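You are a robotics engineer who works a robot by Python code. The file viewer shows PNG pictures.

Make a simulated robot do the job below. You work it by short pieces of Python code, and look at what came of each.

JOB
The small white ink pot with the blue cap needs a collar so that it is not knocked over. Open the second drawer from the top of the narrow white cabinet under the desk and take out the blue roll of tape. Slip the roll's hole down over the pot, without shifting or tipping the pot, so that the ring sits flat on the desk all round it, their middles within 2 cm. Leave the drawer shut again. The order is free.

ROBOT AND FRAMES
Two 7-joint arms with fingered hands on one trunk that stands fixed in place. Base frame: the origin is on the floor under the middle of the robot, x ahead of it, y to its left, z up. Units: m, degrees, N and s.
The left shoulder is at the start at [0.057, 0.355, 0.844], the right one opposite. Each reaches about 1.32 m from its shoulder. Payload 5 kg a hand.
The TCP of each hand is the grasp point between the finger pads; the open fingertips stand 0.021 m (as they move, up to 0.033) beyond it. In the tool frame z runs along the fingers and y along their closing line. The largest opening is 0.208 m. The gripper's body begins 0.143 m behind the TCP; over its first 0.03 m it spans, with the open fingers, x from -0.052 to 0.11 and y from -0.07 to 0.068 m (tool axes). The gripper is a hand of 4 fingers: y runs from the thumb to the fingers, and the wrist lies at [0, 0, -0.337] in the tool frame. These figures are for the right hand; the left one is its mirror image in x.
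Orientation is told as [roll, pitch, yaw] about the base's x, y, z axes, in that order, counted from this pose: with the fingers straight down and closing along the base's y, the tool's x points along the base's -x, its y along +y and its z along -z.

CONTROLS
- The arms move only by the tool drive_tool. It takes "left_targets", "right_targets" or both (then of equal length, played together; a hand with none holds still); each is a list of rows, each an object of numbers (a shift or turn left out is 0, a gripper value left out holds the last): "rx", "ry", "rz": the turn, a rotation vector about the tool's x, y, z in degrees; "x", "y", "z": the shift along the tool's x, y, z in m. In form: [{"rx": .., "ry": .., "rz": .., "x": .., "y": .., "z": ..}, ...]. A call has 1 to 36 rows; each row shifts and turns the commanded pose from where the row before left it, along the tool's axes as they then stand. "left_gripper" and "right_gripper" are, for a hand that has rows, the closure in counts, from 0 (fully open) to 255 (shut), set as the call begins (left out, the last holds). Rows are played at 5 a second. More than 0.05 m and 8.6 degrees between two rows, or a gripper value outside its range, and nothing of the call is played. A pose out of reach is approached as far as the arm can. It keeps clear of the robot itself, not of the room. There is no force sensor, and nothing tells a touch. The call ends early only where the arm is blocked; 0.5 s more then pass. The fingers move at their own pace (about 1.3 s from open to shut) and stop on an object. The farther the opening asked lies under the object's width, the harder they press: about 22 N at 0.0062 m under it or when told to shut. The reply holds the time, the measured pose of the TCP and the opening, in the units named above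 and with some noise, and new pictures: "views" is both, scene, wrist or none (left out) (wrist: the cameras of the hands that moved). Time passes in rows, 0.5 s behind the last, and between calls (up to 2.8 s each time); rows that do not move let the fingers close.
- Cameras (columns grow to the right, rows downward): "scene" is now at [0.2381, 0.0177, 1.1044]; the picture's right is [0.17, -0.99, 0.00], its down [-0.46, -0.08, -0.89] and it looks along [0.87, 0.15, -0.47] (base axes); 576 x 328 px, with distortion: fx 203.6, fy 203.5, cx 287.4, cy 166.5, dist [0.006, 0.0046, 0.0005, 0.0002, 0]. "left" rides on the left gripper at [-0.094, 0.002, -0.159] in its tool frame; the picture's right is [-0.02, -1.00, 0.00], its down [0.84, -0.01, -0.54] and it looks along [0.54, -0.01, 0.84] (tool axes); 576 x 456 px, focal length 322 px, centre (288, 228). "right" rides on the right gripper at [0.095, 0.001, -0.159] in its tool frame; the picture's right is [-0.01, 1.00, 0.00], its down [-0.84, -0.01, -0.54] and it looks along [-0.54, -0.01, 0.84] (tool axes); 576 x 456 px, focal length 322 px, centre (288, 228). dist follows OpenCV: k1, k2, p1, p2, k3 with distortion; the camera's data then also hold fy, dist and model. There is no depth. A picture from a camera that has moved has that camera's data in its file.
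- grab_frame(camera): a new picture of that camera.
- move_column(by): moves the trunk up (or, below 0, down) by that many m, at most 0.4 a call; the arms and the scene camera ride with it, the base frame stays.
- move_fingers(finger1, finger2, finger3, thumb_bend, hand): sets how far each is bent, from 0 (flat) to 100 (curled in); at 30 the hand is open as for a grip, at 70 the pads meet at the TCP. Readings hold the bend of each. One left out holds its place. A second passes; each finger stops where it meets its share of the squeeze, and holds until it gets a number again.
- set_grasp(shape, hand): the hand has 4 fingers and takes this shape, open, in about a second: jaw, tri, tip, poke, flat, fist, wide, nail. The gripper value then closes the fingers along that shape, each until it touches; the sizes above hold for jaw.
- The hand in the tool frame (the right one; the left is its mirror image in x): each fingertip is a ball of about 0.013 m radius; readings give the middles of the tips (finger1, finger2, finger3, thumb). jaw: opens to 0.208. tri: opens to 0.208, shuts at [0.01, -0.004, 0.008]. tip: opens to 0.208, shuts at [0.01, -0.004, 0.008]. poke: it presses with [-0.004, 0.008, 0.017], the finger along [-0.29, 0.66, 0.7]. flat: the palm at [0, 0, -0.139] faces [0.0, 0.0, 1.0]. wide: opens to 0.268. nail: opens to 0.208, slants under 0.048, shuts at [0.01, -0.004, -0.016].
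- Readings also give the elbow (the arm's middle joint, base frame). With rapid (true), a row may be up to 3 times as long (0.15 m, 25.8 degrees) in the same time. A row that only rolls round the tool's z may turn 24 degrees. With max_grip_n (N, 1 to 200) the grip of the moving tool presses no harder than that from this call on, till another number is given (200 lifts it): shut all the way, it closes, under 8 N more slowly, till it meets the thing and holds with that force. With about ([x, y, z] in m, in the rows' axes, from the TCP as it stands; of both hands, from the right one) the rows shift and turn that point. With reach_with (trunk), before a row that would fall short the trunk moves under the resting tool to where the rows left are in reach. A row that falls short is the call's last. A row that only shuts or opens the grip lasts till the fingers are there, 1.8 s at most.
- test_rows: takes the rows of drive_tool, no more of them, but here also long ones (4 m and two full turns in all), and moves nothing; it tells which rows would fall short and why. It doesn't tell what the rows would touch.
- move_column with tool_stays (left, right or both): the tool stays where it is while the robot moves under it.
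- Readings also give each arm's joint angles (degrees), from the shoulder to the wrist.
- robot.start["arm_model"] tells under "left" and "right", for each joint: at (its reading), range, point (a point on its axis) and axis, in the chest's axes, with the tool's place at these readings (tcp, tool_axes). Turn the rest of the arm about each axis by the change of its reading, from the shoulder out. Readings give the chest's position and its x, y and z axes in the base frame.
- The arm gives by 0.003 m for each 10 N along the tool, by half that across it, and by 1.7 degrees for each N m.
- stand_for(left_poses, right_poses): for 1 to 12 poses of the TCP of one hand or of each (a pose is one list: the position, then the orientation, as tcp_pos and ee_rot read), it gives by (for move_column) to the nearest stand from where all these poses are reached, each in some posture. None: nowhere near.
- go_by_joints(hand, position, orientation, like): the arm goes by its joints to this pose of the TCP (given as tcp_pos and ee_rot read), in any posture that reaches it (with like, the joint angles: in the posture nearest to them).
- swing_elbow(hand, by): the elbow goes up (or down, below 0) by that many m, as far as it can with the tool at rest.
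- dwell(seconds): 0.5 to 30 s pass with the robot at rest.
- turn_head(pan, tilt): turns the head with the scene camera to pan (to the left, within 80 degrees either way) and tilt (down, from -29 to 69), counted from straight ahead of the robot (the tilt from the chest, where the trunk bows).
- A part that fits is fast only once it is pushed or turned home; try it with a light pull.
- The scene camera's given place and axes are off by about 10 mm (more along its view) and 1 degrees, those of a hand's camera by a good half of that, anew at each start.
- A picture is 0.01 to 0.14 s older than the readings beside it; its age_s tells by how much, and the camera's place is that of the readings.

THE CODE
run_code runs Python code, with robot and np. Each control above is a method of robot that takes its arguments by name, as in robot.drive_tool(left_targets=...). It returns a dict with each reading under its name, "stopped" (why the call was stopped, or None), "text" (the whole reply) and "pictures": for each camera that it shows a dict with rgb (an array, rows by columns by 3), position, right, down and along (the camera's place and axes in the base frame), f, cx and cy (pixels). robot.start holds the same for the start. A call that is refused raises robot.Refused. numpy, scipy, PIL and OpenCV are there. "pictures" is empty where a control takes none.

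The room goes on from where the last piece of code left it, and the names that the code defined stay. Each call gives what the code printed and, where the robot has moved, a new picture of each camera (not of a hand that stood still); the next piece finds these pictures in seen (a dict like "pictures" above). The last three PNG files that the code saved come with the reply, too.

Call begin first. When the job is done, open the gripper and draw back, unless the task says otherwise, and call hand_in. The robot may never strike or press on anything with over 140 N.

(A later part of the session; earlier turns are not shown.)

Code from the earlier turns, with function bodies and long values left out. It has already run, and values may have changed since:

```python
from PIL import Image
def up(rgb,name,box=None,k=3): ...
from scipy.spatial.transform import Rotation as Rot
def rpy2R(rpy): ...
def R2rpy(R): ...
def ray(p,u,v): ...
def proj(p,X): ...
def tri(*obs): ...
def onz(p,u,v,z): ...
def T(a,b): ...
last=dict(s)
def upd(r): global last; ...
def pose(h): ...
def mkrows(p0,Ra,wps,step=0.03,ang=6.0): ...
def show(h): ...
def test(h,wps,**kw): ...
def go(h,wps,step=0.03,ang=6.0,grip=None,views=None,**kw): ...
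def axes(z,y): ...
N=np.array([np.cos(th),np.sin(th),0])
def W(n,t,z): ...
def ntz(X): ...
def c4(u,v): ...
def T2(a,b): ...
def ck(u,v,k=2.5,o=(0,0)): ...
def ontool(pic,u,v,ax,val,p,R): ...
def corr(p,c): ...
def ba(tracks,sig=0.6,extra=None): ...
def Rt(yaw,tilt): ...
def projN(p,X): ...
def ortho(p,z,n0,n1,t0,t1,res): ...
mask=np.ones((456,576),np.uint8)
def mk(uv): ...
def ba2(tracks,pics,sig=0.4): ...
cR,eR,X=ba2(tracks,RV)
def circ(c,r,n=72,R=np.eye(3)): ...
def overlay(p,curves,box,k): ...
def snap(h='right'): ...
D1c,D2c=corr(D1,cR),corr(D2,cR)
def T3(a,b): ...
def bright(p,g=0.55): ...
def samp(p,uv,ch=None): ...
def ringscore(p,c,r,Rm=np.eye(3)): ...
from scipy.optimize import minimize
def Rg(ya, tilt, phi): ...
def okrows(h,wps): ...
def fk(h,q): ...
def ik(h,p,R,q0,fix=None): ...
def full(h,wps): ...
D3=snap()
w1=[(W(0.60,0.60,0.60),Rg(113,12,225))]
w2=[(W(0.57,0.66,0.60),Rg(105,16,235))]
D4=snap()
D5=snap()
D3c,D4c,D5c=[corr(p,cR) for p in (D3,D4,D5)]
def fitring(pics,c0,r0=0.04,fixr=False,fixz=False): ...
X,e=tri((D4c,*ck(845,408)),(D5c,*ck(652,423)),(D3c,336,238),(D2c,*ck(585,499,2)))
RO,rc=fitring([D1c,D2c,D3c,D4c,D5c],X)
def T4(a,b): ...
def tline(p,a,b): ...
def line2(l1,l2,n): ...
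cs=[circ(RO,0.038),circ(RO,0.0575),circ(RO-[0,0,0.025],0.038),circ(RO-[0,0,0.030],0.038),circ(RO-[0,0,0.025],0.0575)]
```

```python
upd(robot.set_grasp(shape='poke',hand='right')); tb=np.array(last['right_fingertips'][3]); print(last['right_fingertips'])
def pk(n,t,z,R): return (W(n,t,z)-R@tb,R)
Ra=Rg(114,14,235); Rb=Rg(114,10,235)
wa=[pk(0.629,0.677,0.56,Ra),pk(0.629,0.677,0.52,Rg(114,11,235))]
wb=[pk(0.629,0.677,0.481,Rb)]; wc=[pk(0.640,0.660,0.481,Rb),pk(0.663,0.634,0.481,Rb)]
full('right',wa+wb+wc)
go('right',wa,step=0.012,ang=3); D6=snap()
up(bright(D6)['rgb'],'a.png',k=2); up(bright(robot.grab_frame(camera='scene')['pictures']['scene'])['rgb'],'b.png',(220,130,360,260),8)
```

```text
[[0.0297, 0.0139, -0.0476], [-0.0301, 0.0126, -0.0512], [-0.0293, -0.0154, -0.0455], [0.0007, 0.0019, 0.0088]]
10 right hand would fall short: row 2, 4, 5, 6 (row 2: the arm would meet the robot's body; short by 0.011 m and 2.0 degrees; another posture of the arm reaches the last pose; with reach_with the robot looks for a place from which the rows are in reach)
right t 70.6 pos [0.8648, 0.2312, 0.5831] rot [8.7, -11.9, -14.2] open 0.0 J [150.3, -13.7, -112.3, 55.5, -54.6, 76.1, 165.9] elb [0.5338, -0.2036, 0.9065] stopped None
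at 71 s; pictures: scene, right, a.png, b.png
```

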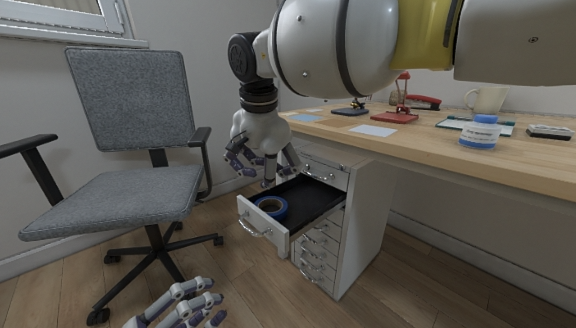

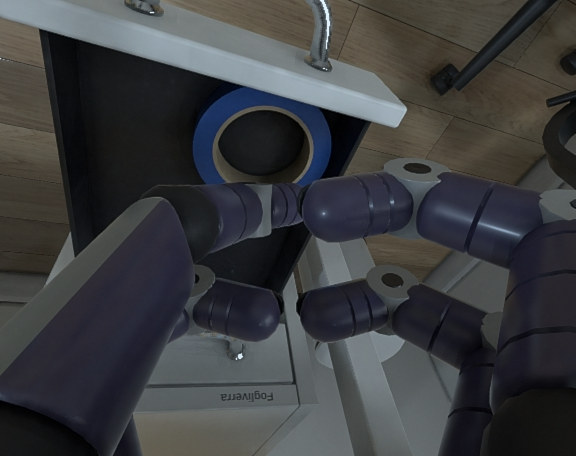

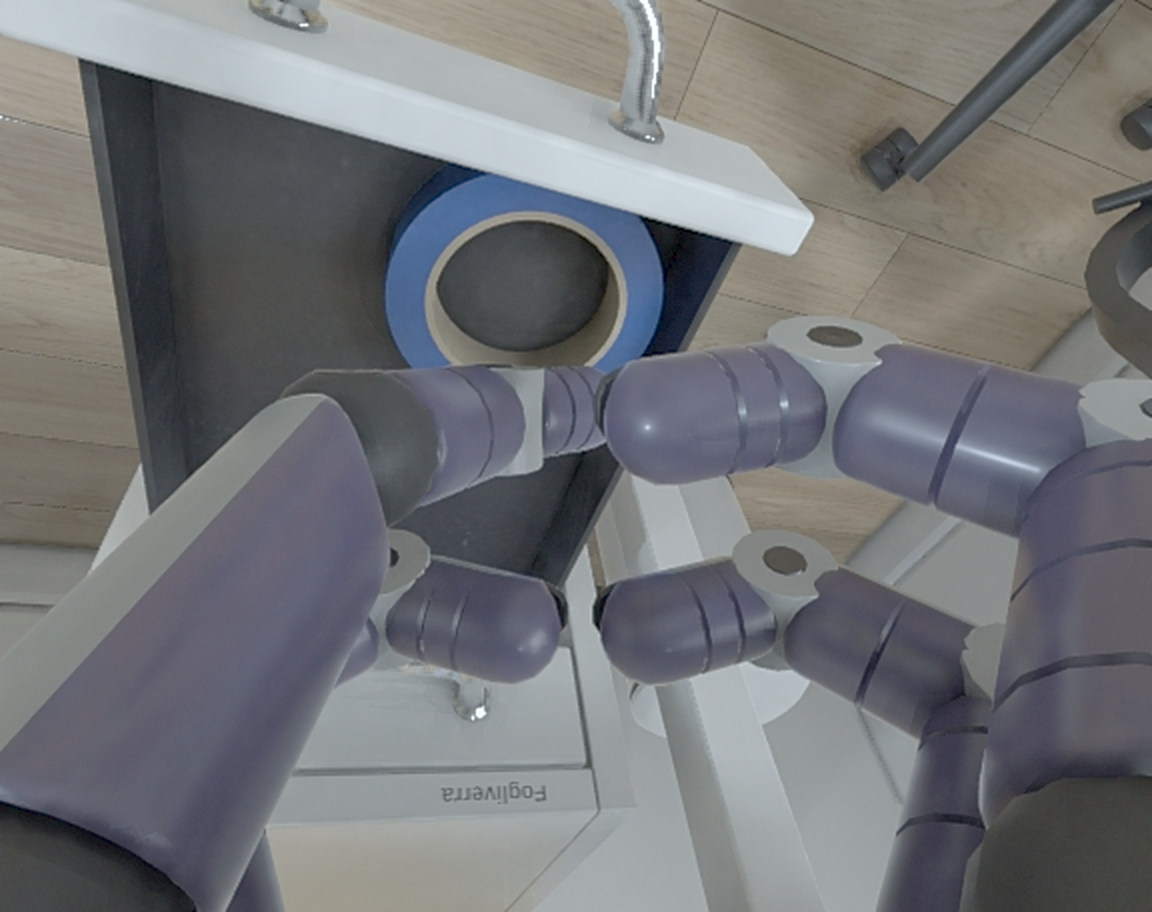

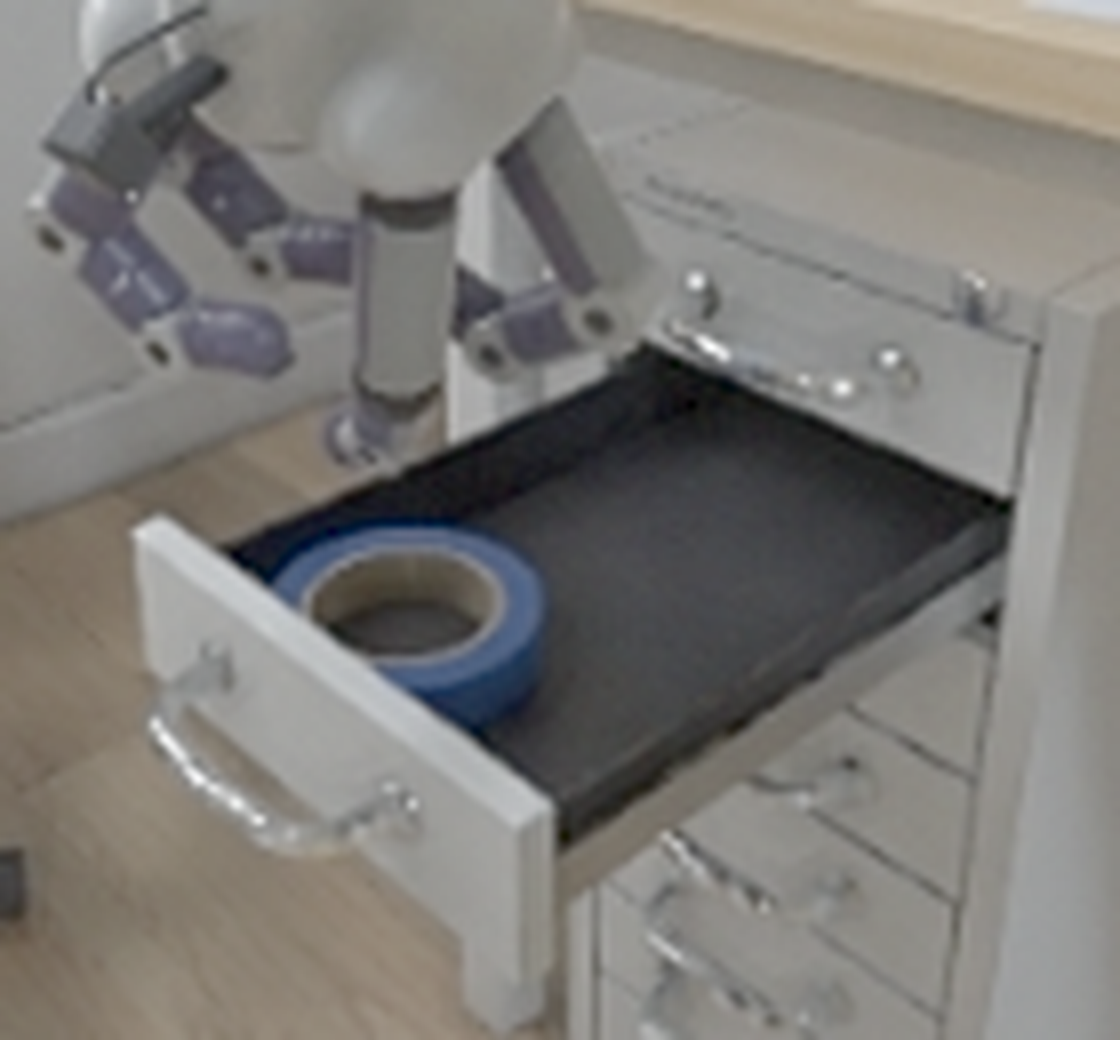

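```python
def chk(h,wps,step=0.012,ang=3):
    p,R=pose(h); rows=mkrows(p,R,wps,step,ang)
    if len(rows)>36: rows=mkrows(p,R,wps,0.04,8)
    return robot.test_rows(**{h+'_targets':rows})['text'].split('\n')[0]
def sgo(h,wps,step=0.012,ang=3,**kw):
    t=chk(h,wps,step,ang)
    if not t.startswith('every'): print('NOT RUN:',t); return None
    r=go(h,wps,step,ang,**kw); p,R=pose(h); print('  ntz',ntz(p),'err',p-wps[-1][0],np.degrees(Rot.from_matrix(wps[-1][1].T@R).as_rotvec()))
    return r
for tl in (10,11,12,13,14):
    Rb=Rg(116,tl,238)
    wa=[pk(0.615,0.667,0.555,Rg(116,16,238)),pk(0.622,0.672,0.52,Rg(116,15,238)),pk(0.629,0.677,0.507,Rg(116,max(tl,12),238))]
    wb=[pk(0.629,0.677,0.481,Rb)]; wc=[pk(0.640,0.660,0.481,Rb),pk(0.663,0.634,0.481,Rb)]
    print(tl,chk('right',wa+wb+wc))
```

```text
10 right hand would fall short: row 10, 11, 12 (row 10: the arm would meet the robot's body; short by 0.008 m and 1.0 degrees; another posture of the arm reaches the last pose; with reach_with the robot looks for a place from which the rows are in reach)
11 every row is in reach
12 every row is in reach
13 every row is in reach
14 every row is in reach
at 71 s; pictures: scene
```

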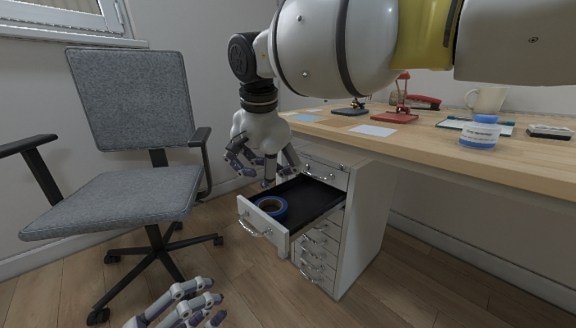

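```python
Rb=Rg(116,11.5,238)
wa=[pk(0.615,0.667,0.555,Rg(116,16,238)),pk(0.622,0.672,0.52,Rg(116,15,238)),pk(0.629,0.677,0.509,Rg(116,12.5,238))]
sgo('right',wa); D7=snap(); p,R=pose('right'); tb=np.array(last['right_fingertips'][3]); ball=p+R@tb; print(ntz(ball))
D7c=corr(D7,cR)
cs=[circ(RO-[0,0,0.003],0.038),circ(ball,0.013),circ([*ball[:2],0.491],0.013)]
Image.fromarray(overlay(bright(D7c),cs,(100,0,476,330),3.5)).save('a.png'); up(bright(robot.grab_frame(camera='scene')['pictures']['scene'])['rgb'],'b.png',(220,130,360,260),8)
```

```text
right t 74.3 pos [0.8928, 0.2241, 0.5182] rot [6.8, -10.7, -7.7] open 0.0 J [133.1, -11.9, -90.1, 52.4, -82.6, 87.6, 162.0] elb [0.5966, -0.2138, 0.78] stopped None
  ntz [0.6267 0.6742 0.5182] err [-0.0022  0.0017  0.0007] [-0.085  -0.1316  0.0627]
[0.6287 0.6754 0.5096]
at 75 s; pictures: scene, right, a.png, b.png
```

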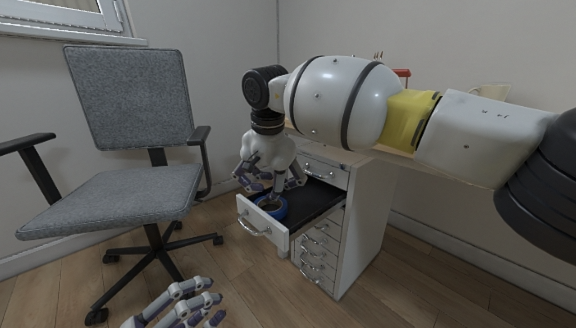

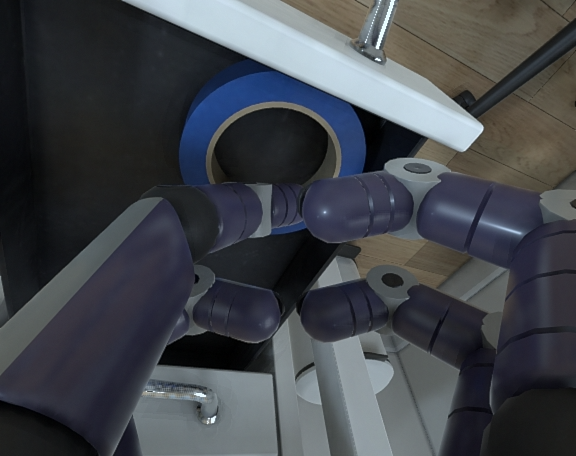

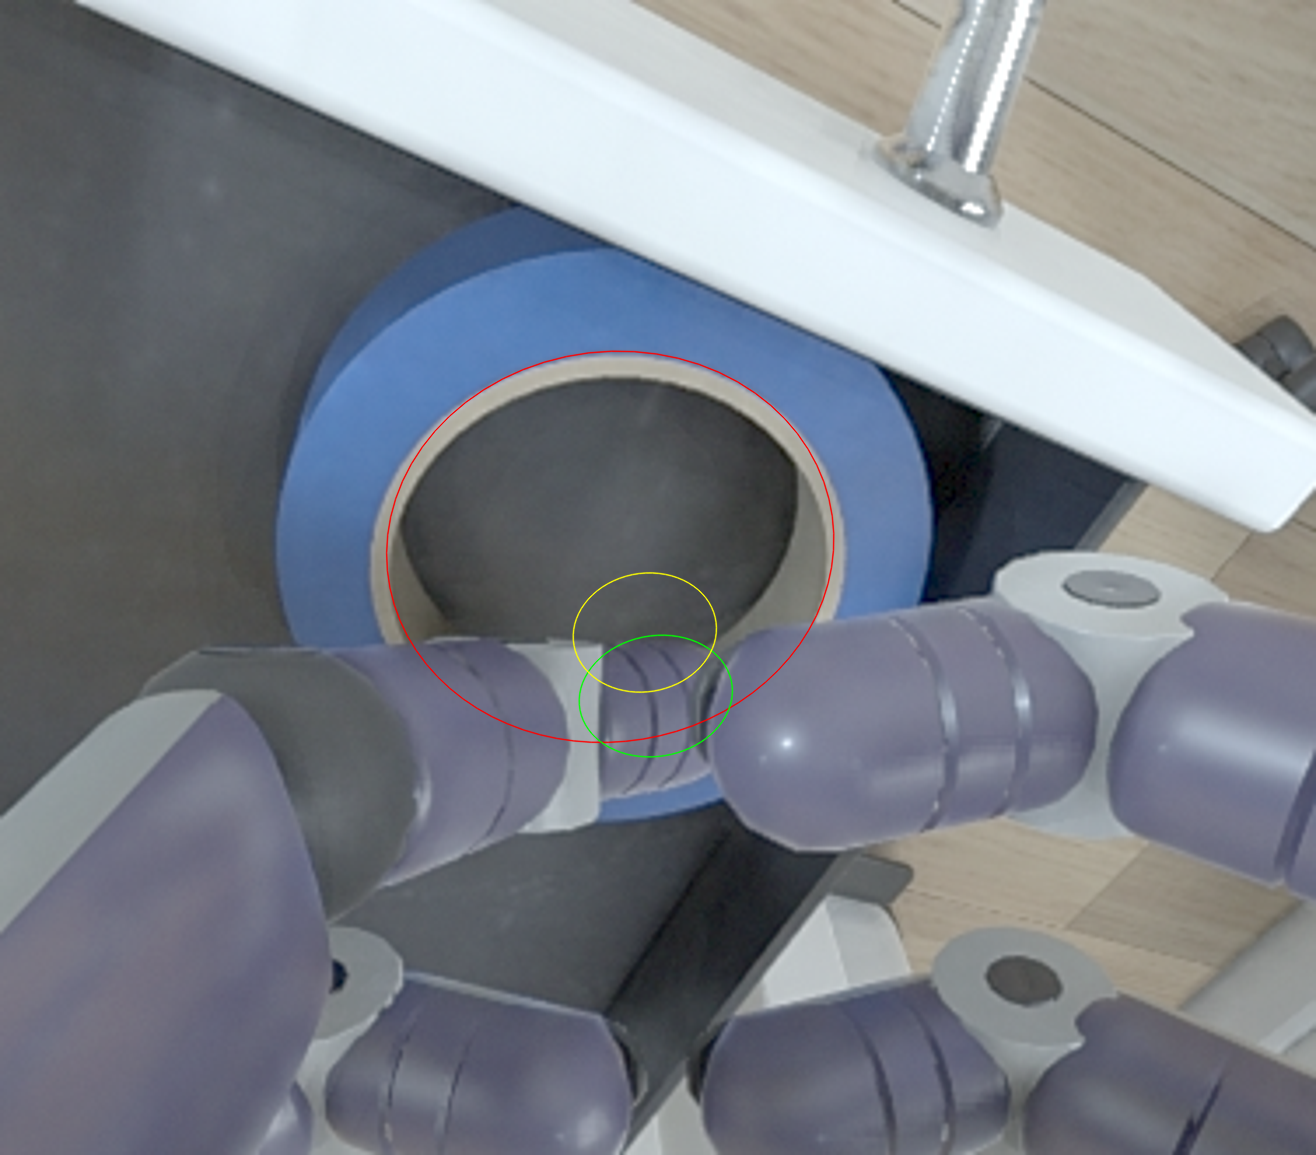

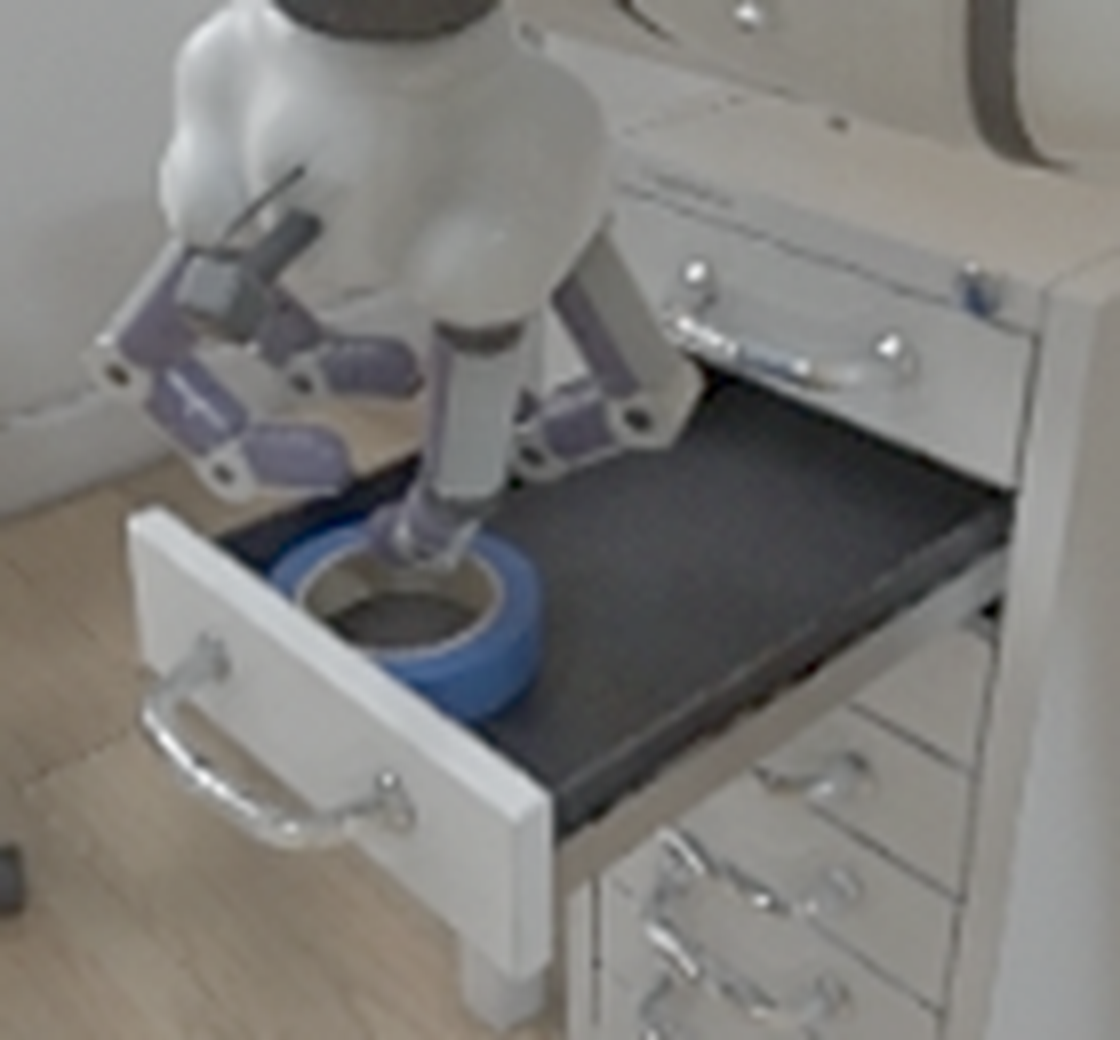

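```python
sgo('right',[pk(0.629,0.677,0.4815,Rb)],step=0.006); print(last['right_fingertips'])
D8=snap(); 
sgo('right',[pk(0.642,0.658,0.4815,Rb)],step=0.005); print(last['right_fingertips'])
D9=snap()
up(np.hstack([bright(D8)['rgb'],bright(D9)['rgb']]),'a.png',k=1.5); up(bright(robot.grab_frame(camera='scene')['pictures']['scene'])['rgb'],'b.png',(220,130,360,260),8)
```

```text
right t 76.3 pos [0.896, 0.2249, 0.4926] rot [6.3, -9.5, -7.6] open 0.0 J [130.0, -12.5, -87.7, 51.3, -86.1, 88.9, 161.5] elb [0.6041, -0.2104, 0.752] stopped None
  ntz [0.629  0.6766 0.4926] err [ 0.0018 -0.0002  0.0027] [-0.1339  0.2245  0.0994]
[[0.0295, 0.0175, -0.0531], [-0.0289, 0.0181, -0.0532], [-0.0298, -0.0164, -0.0524], [-0.0002, 0.0015, 0.009]]
right t 78.1 pos [0.8937, 0.2042, 0.4921] rot [6.5, -9.8, -7.7] open 0.0 J [129.8, -9.1, -87.7, 56.1, -86.2, 88.5, 163.0] elb [0.612, -0.2364, 0.7526] stopped None
  ntz [0.6383 0.658  0.4921] err [-0.001   0.0021  0.0022] [-0.3167 -0.0847  0.1647]
[[0.0295, 0.0175, -0.0531], [-0.0289, 0.0181, -0.0532], [-0.0298, -0.0164, -0.0524], [-0.0004, 0.0027, 0.0079]]
at 79 s; pictures: scene, right, a.png, b.png
```

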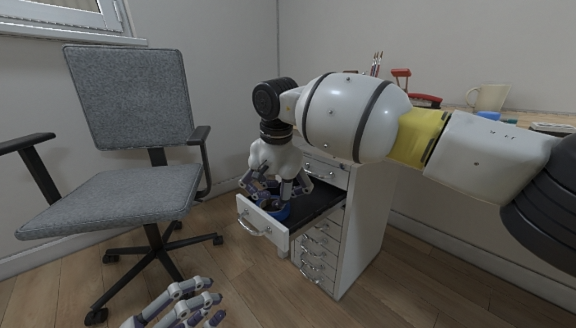

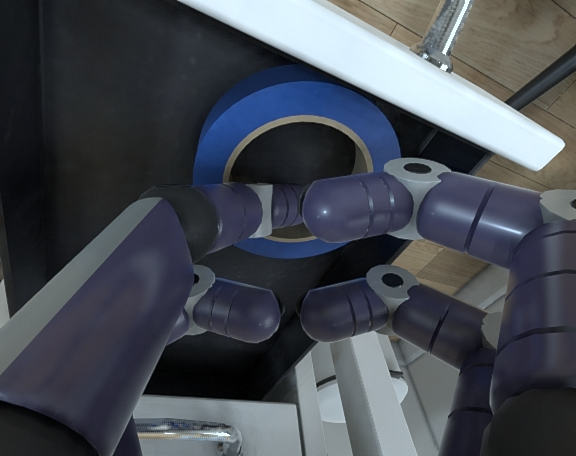

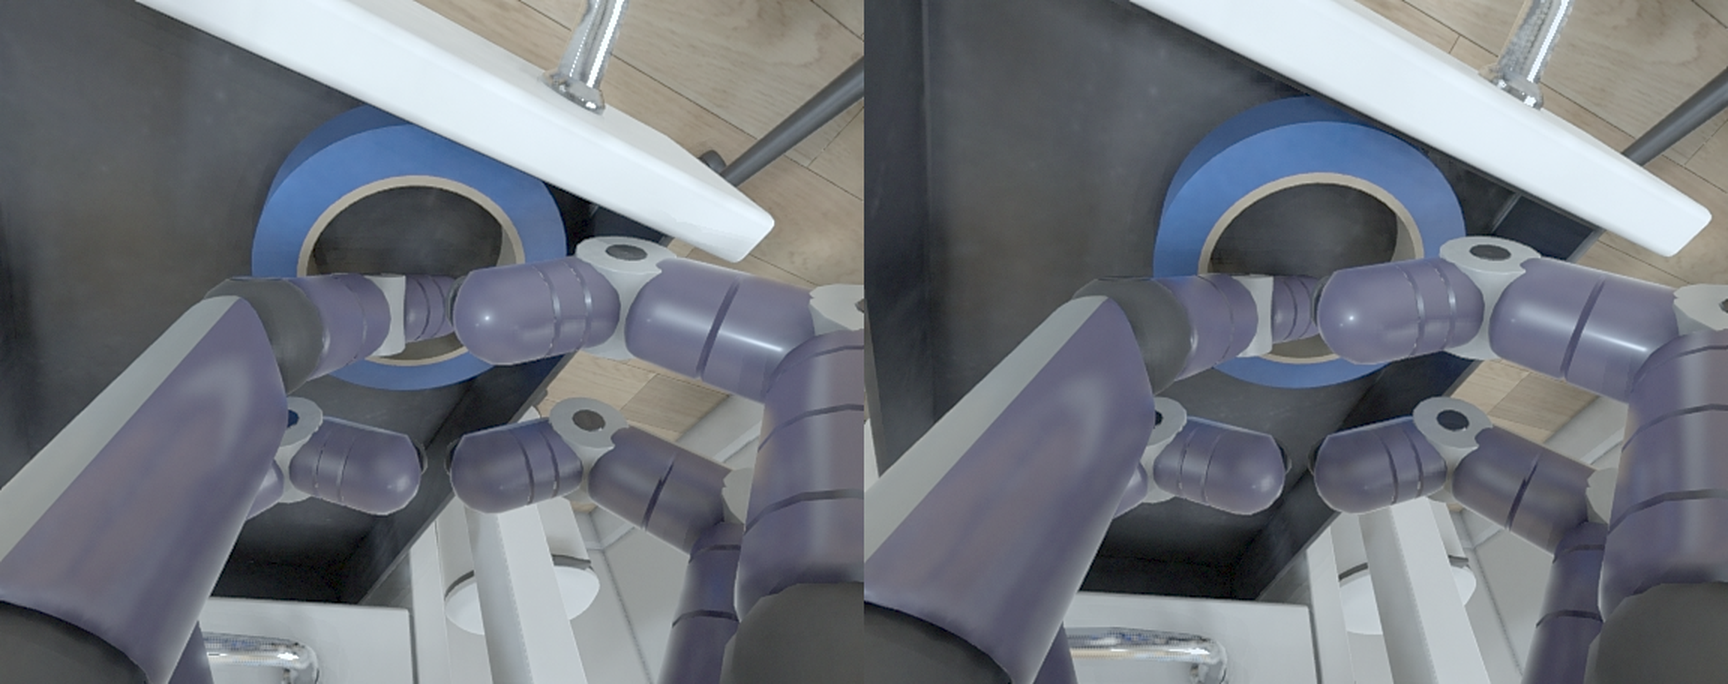

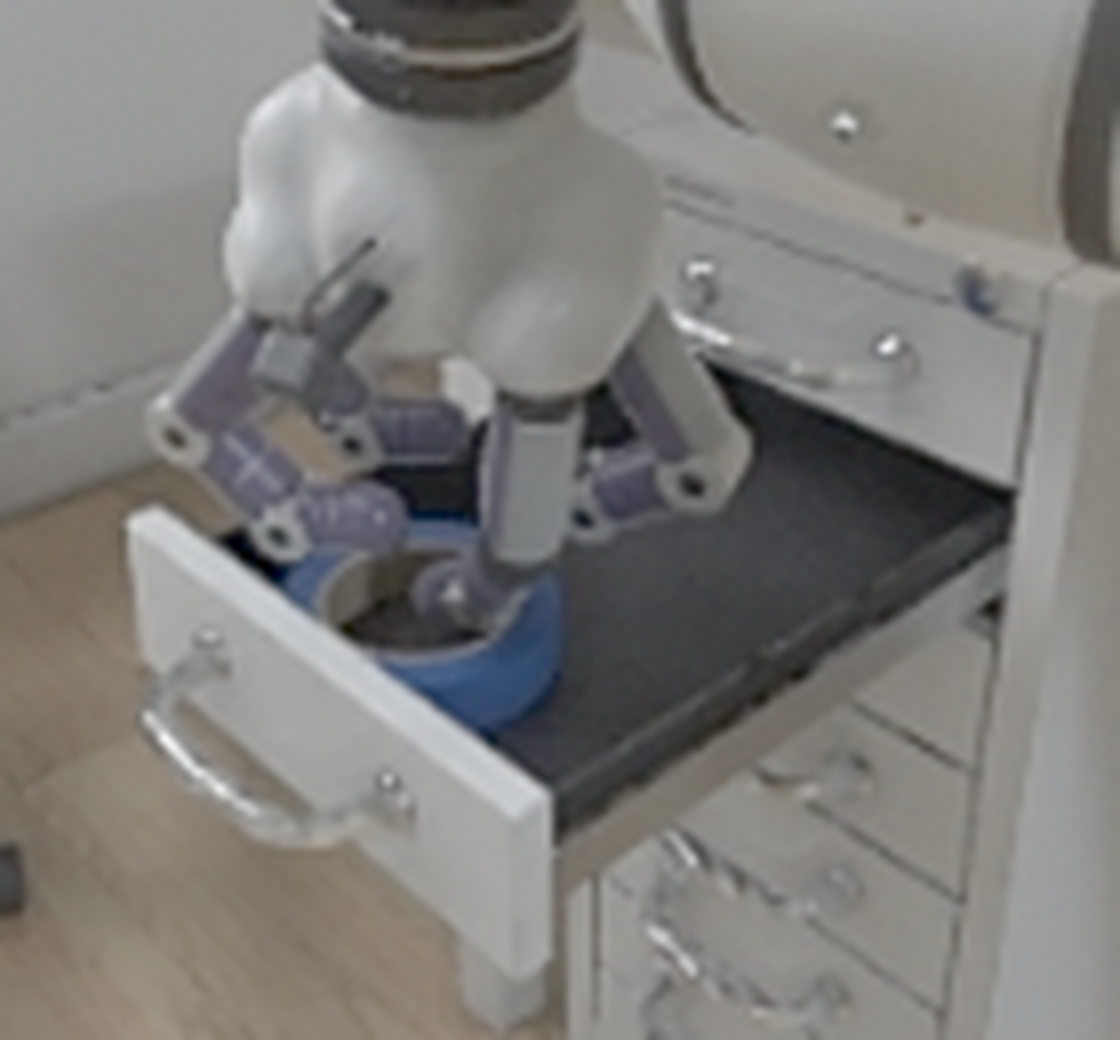

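```python
mask0=mask.copy(); mask=np.ones_like(mask0)
def findring(p,z,c0,r_=0.0395,span=0.02):
    g=np.arange(-span,span+1e-9,0.002); b=max(((ringscore(p,np.array([c0[0]+i,c0[1]+j,z]),r_),i,j) for i in g for j in g))
    return fitring([p],np.array([c0[0]+b[1],c0[1]+b[2],z]),r_,fixr=True,fixz=True)[0]
for p in (D7,D8,D9): c=findring(corr(p,cR),0.491,RO)
sgo('right',[pk(0.661,0.633,0.4815,Rb)],step=0.005)
D10=snap(); c=findring(corr(D10,cR),0.491,W(0.645,0.635,0))
up(bright(D10)['rgb'],'a.png',k=2)
```

```text
ring [0.6214 0.6658 0.491 ] 0.0395 [np.float64(49.8)]
ring [0.6201 0.6642 0.491 ] 0.0395 [np.float64(44.0)]
ring [0.6232 0.6562 0.491 ] 0.0395 [np.float64(44.5)]
right t 80.5 pos [0.897, 0.1712, 0.4912] rot [6.3, -9.9, -7.4] open 0.0 J [129.7, -5.2, -87.7, 60.7, -86.3, 88.6, 163.3] elb [0.6188, -0.2739, 0.7537] stopped None
  ntz [0.659  0.6321 0.4912] err [-0.      0.0004  0.0013] [-0.1677 -0.1518 -0.1399]
ring [0.6421 0.6283 0.491 ] 0.0395 [np.float64(49.2)]
at 81 s; pictures: scene, right, a.png
```

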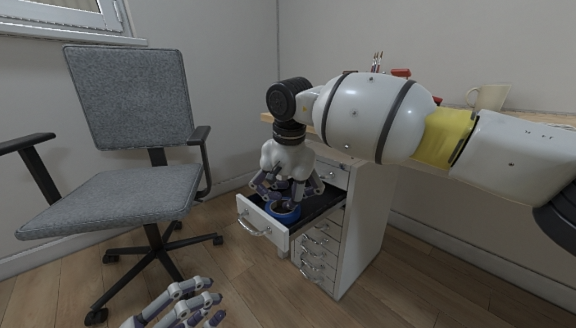

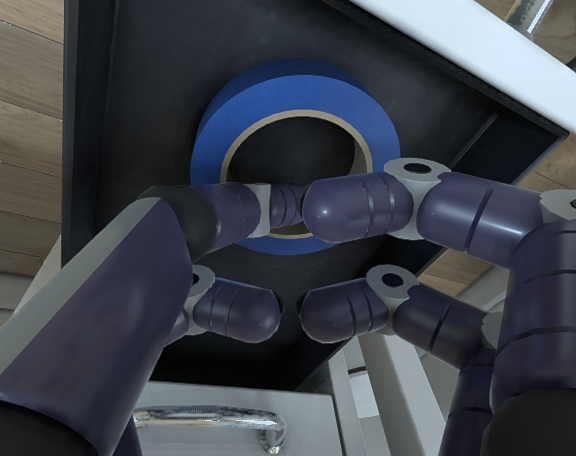

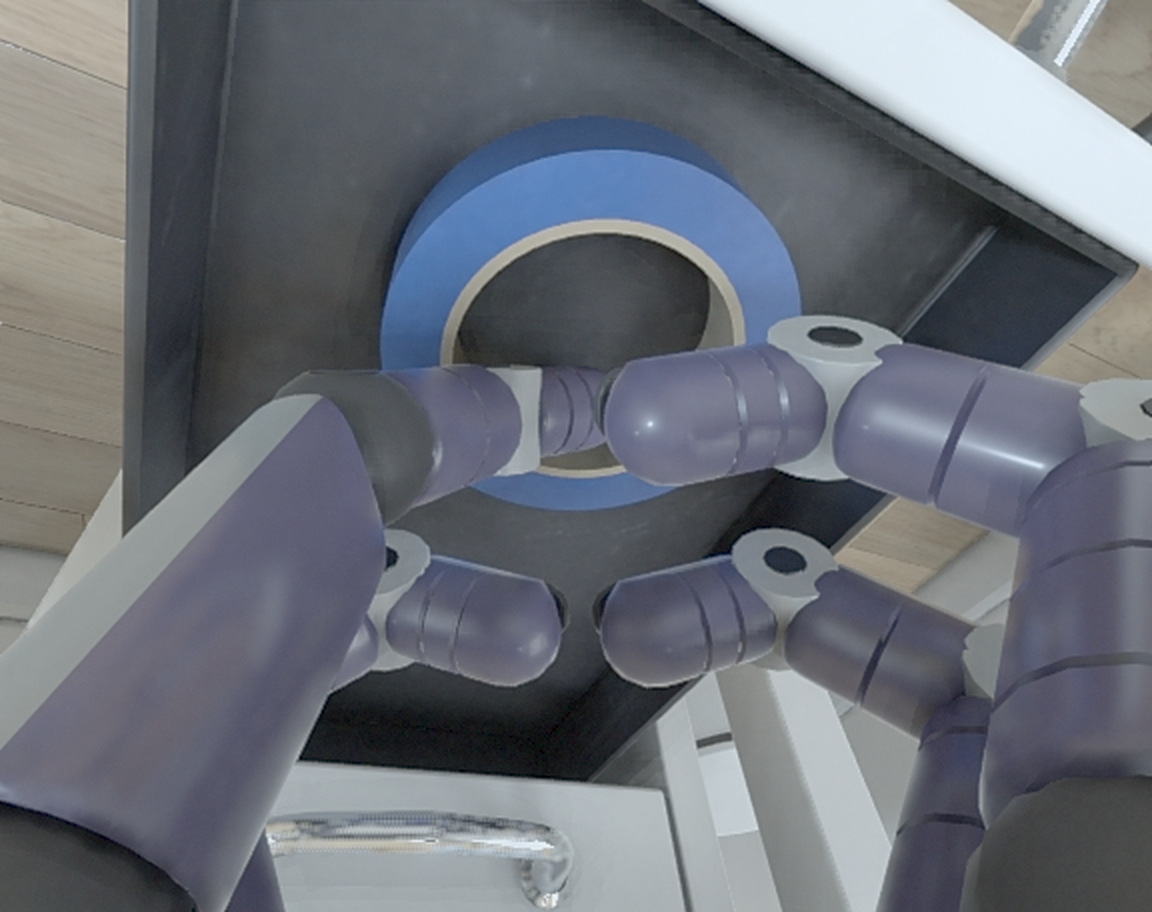

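```python
sgo('right',[pk(0.672,0.640,0.4815,Rb)],step=0.005)
D11=snap(); c=findring(corr(D11,cR),0.491,W(0.645,0.635,0))
q=ntz(c)
r=sgo('right',[pk(q[0]+0.008,q[1]+0.013,0.483,Rb),pk(q[0]+0.008,q[1]+0.012,0.515,Rg(116,12,238)),pk(0.645,0.632,0.55,Rg(113,13,235))],step=0.008)
```

```text
right t 82.1 pos [0.908, 0.169, 0.4927] rot [6.1, -9.7, -7.3] open 0.0 J [129.7, -6.1, -87.8, 57.7, -86.2, 89.1, 161.2] elb [0.6195, -0.2622, 0.7523] stopped None
  ntz [0.6695 0.6363 0.4927] err [-0.0021 -0.0017  0.0028] [ 0.0156  0.0574 -0.2164]
ring [0.6519 0.6289 0.491 ] 0.0395 [np.float64(59.2)]
right t 85.5 pos [0.8847, 0.1777, 0.5497] rot [6.8, -11.6, -10.9] open 0.0 J [133.7, -6.1, -86.2, 60.4, -85.5, 91.1, 167.5] elb [0.6077, -0.2617, 0.7881] stopped None
  ntz [0.6452 0.6309 0.5497] err [ 0.0018 -0.001  -0.0086] [ 0.2196 -0.6247  0.1495]
at 85 s; pictures: scene, right
```

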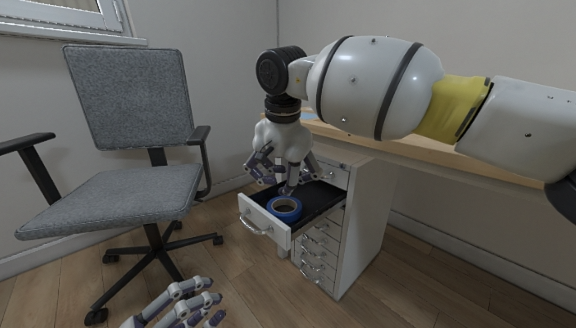

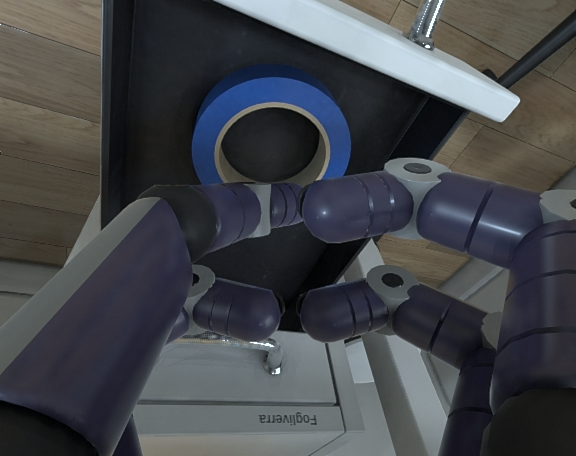

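```python
print(r['text'][:200]); upd(robot.dwell(seconds=0.5)); show('right')
r=sgo('right',[(W(0.64,0.63,0.58),Rg(113,14,232))],step=0.01)
if r:
    upd(robot.set_grasp(shape='jaw',hand='right'))
    upd(robot.drive_tool(right_targets=[{},{}],right_gripper=100)); show('right'); print(last['right_fingertips'])
    D12=snap(); D12c=corr(D12,cR); c=findring(D12c,0.491,W(0.65,0.63,0)); up(bright(D12)['rgb'],'a.png',k=2.5)
```

```text
time: 85.5
left_tcp_pos: [0.6614, 0.3191, 0.3002]
left_ee_rot: [90.2, -0.1, -123.3]
left_opening: 0.0408
left_shape: jaw
left_bend: [62.0, 62.0, 62.0, 62.0]
left_fingertips: [[-0.0294, 0.0325, 0.0072]
right t 86.0 pos [0.8847, 0.1777, 0.5495] rot [6.8, -11.5, -10.9] open 0.0 J [133.7, -6.2, -86.2, 60.3, -85.5, 91.2, 167.5] elb [0.6077, -0.2617, 0.7881] stopped None
right t 87.2 pos [0.8816, 0.1795, 0.5824] rot [6.9, -11.8, -10.8] open 0.0 J [135.5, -6.8, -85.1, 58.8, -84.7, 92.6, 166.8] elb [0.6015, -0.2587, 0.8002] stopped None
  ntz [0.6416 0.6307 0.5824] err [ 0.0017 -0.0003  0.0024] [0.0051 0.4053 0.1097]
right t 90.3 pos [0.8805, 0.1814, 0.5817] rot [6.9, -11.8, -10.8] open 0.1264 J [135.6, -6.8, -85.1, 58.8, -84.7, 92.6, 166.9] elb [0.6035, -0.2596, 0.8019] stopped None
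[[0.0287, 0.0761, 0.0098], [-0.0286, 0.0757, 0.0092], [-0.0291, -0.0743, 0.0095], [0.0302, -0.0767, 0.0086]]
ring [0.6514 0.629  0.491 ] 0.0395 [np.float64(75.9)]
at 91 s; pictures: scene, right, a.png
```

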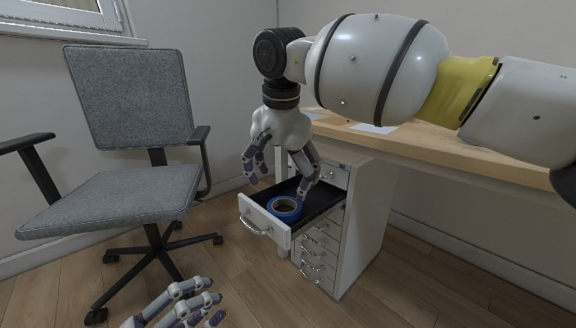

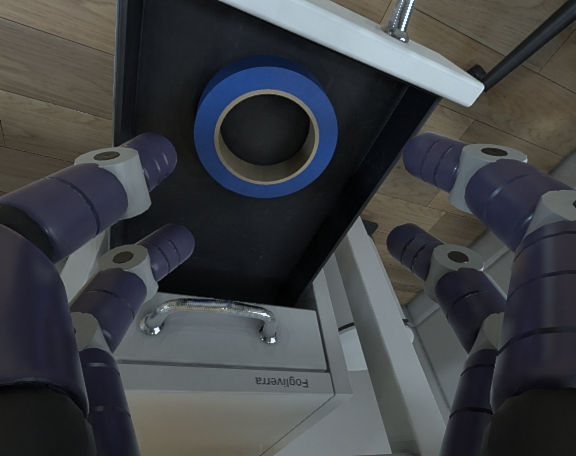

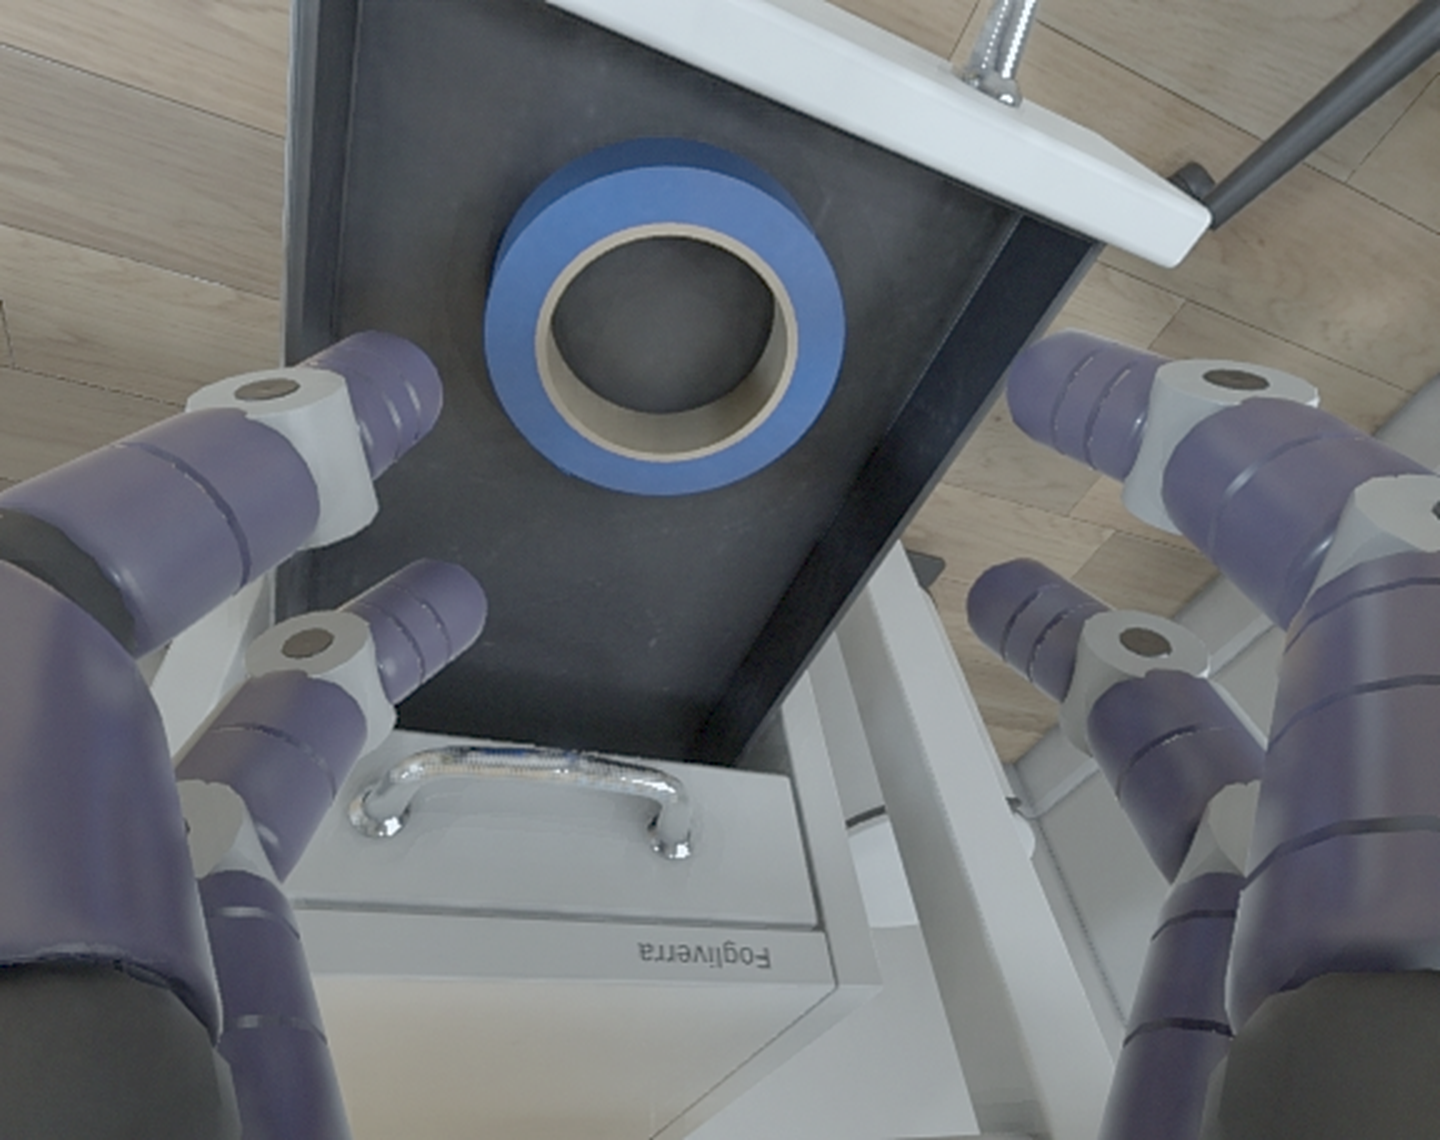

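```python
print('front L in top',ntz(onz(D12c,*ck(1172,267),0.52)),'out',ntz(onz(D12c,*ck(1212,216),0.52)))
print('L wall top outer',ntz(onz(D12c,*ck(1101,246),0.497)),ntz(onz(D12c,*ck(745,760),0.497)),'R',ntz(onz(D12c,*ck(293,10),0.497)),ntz(onz(D12c,*ck(275,600),0.497)))
print('floor edge L',ntz(onz(D12c,*ck(1010,215),0.465)),'R',ntz(onz(D12c,*ck(358,10),0.465)))
p,R=pose('right')
for nm,uv,x in [('f1 j3',(1236,379),0.043),('f1 j3 out',(1320,395),0.043),('th j3',(266,389),0.043),('th j3 out',(187,405),0.043),('f2 j3',(1144,641),-0.015),('f3 j3',(308,643),-0.015)]: print(nm,ontool(D12c,*ck(*uv),0,x,p,R))
for f in last['right_fingertips']: print(projN(D12c,p+R@np.array(f))*2.5,projN(D12,p+R@np.array(f))*2.5)
for ya,tl,phi in ((112,3,225),(112,4,225),(112,5,220),(108,5,220),(108,6,215),(112,6,215)):
    R=Rg(ya,tl,phi); G_=W(0.652,0.629,0.4905)
    print(ya,tl,phi,chk('right',[(W(0.648,0.629,0.54),Rg(ya,10,228)),(W(0.652,0.629,0.515),Rg(ya,7,225)),(G_,R)])[:120])
```

```text
front L in top [0.5658 0.7414 0.52  ] out [0.5514 0.7411 0.52  ]
L wall top outer [0.5723 0.7352 0.497 ] [0.8503 0.7465 0.497 ] R [0.598  0.5201 0.497 ] [0.7919 0.5264 0.497 ]
floor edge L [0.5805 0.7225 0.465 ] R [0.6008 0.5277 0.465 ]
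f1 j3 [ 0.043   0.0841 -0.0308]
f1 j3 out [ 0.043   0.0933 -0.0382]
th j3 [ 0.043  -0.0739 -0.0352]
th j3 out [ 0.043  -0.0828 -0.0422]
f2 j3 [-0.015   0.0874 -0.0262]
f3 j3 [-0.015 -0.087 -0.027]
[1075.2469  378.192 ] [1060.9892  401.7801]
[1021.1397  597.0118] [1012.3791  614.8503]
[426.3426 599.912 ] [424.4929 625.437 ]
[368.0636 373.7954] [363.6035 407.079 ]
112 3 225 every row is in reach
112 4 225 every row is in reach
112 5 220 every row is in reach
108 5 220 every row is in reach
108 6 215 every row is in reach
112 6 215 every row is in reach
at 91 s; pictures: scene
```

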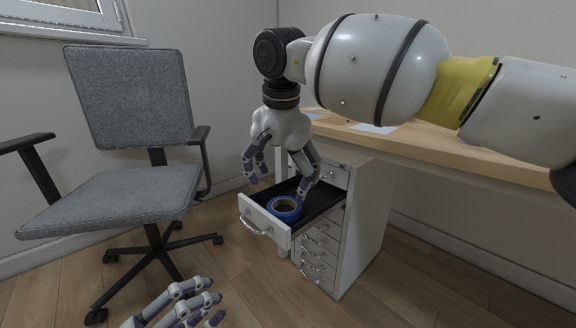

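```python
cR2=cR.copy(); cR2[4]=0.003; cR2[5]=0.0005
c=findring(corr(D12,cR2),0.490,W(0.65,0.63,0)); q=ntz(c)
upd(robot.drive_tool(right_targets=[{}],right_gripper=109)); print(last['right_opening'])
sgo('right',[(W(q[0]-0.002,q[1],0.545),Rg(110,10,228)),(W(q[0],q[1],0.522),Rg(110,7,225))],step=0.008,ang=2)
D13=snap(); D13c=corr(D13,cR2); c=findring(D13c,0.490,c); p,R=pose('right')
print([ntz(p+R@np.array(f)) for f in last['right_fingertips']])
up(bright(D13)['rgb'],'a.png',k=2.5); up(bright(robot.grab_frame(camera='scene')['pictures']['scene'])['rgb'],'b.png',(220,130,360,260),8)
```

```text
ring [0.6495 0.628  0.49  ] 0.0395 [np.float64(76.1)]
0.1185
right t 93.8 pos [0.8858, 0.1729, 0.5206] rot [3.1, -6.8, -13.0] open 0.1192 J [131.9, -9.5, -87.2, 52.9, -83.5, 94.9, 165.9] elb [0.6071, -0.2389, 0.7693] stopped None
  ntz [0.6487 0.6274 0.5206] err [-0.0009 -0.     -0.0014] [-0.1484 -0.4494 -0.1876]
ring [0.6487 0.6283 0.49  ] 0.0395 [np.float64(86.7)]
[array([0.5978, 0.6862, 0.512 ]), array([0.6514, 0.7061, 0.5188]), array([0.7012, 0.571 , 0.5118]), array([0.6472, 0.5517, 0.5035])]
at 94 s; pictures: scene, right, a.png, b.png
```

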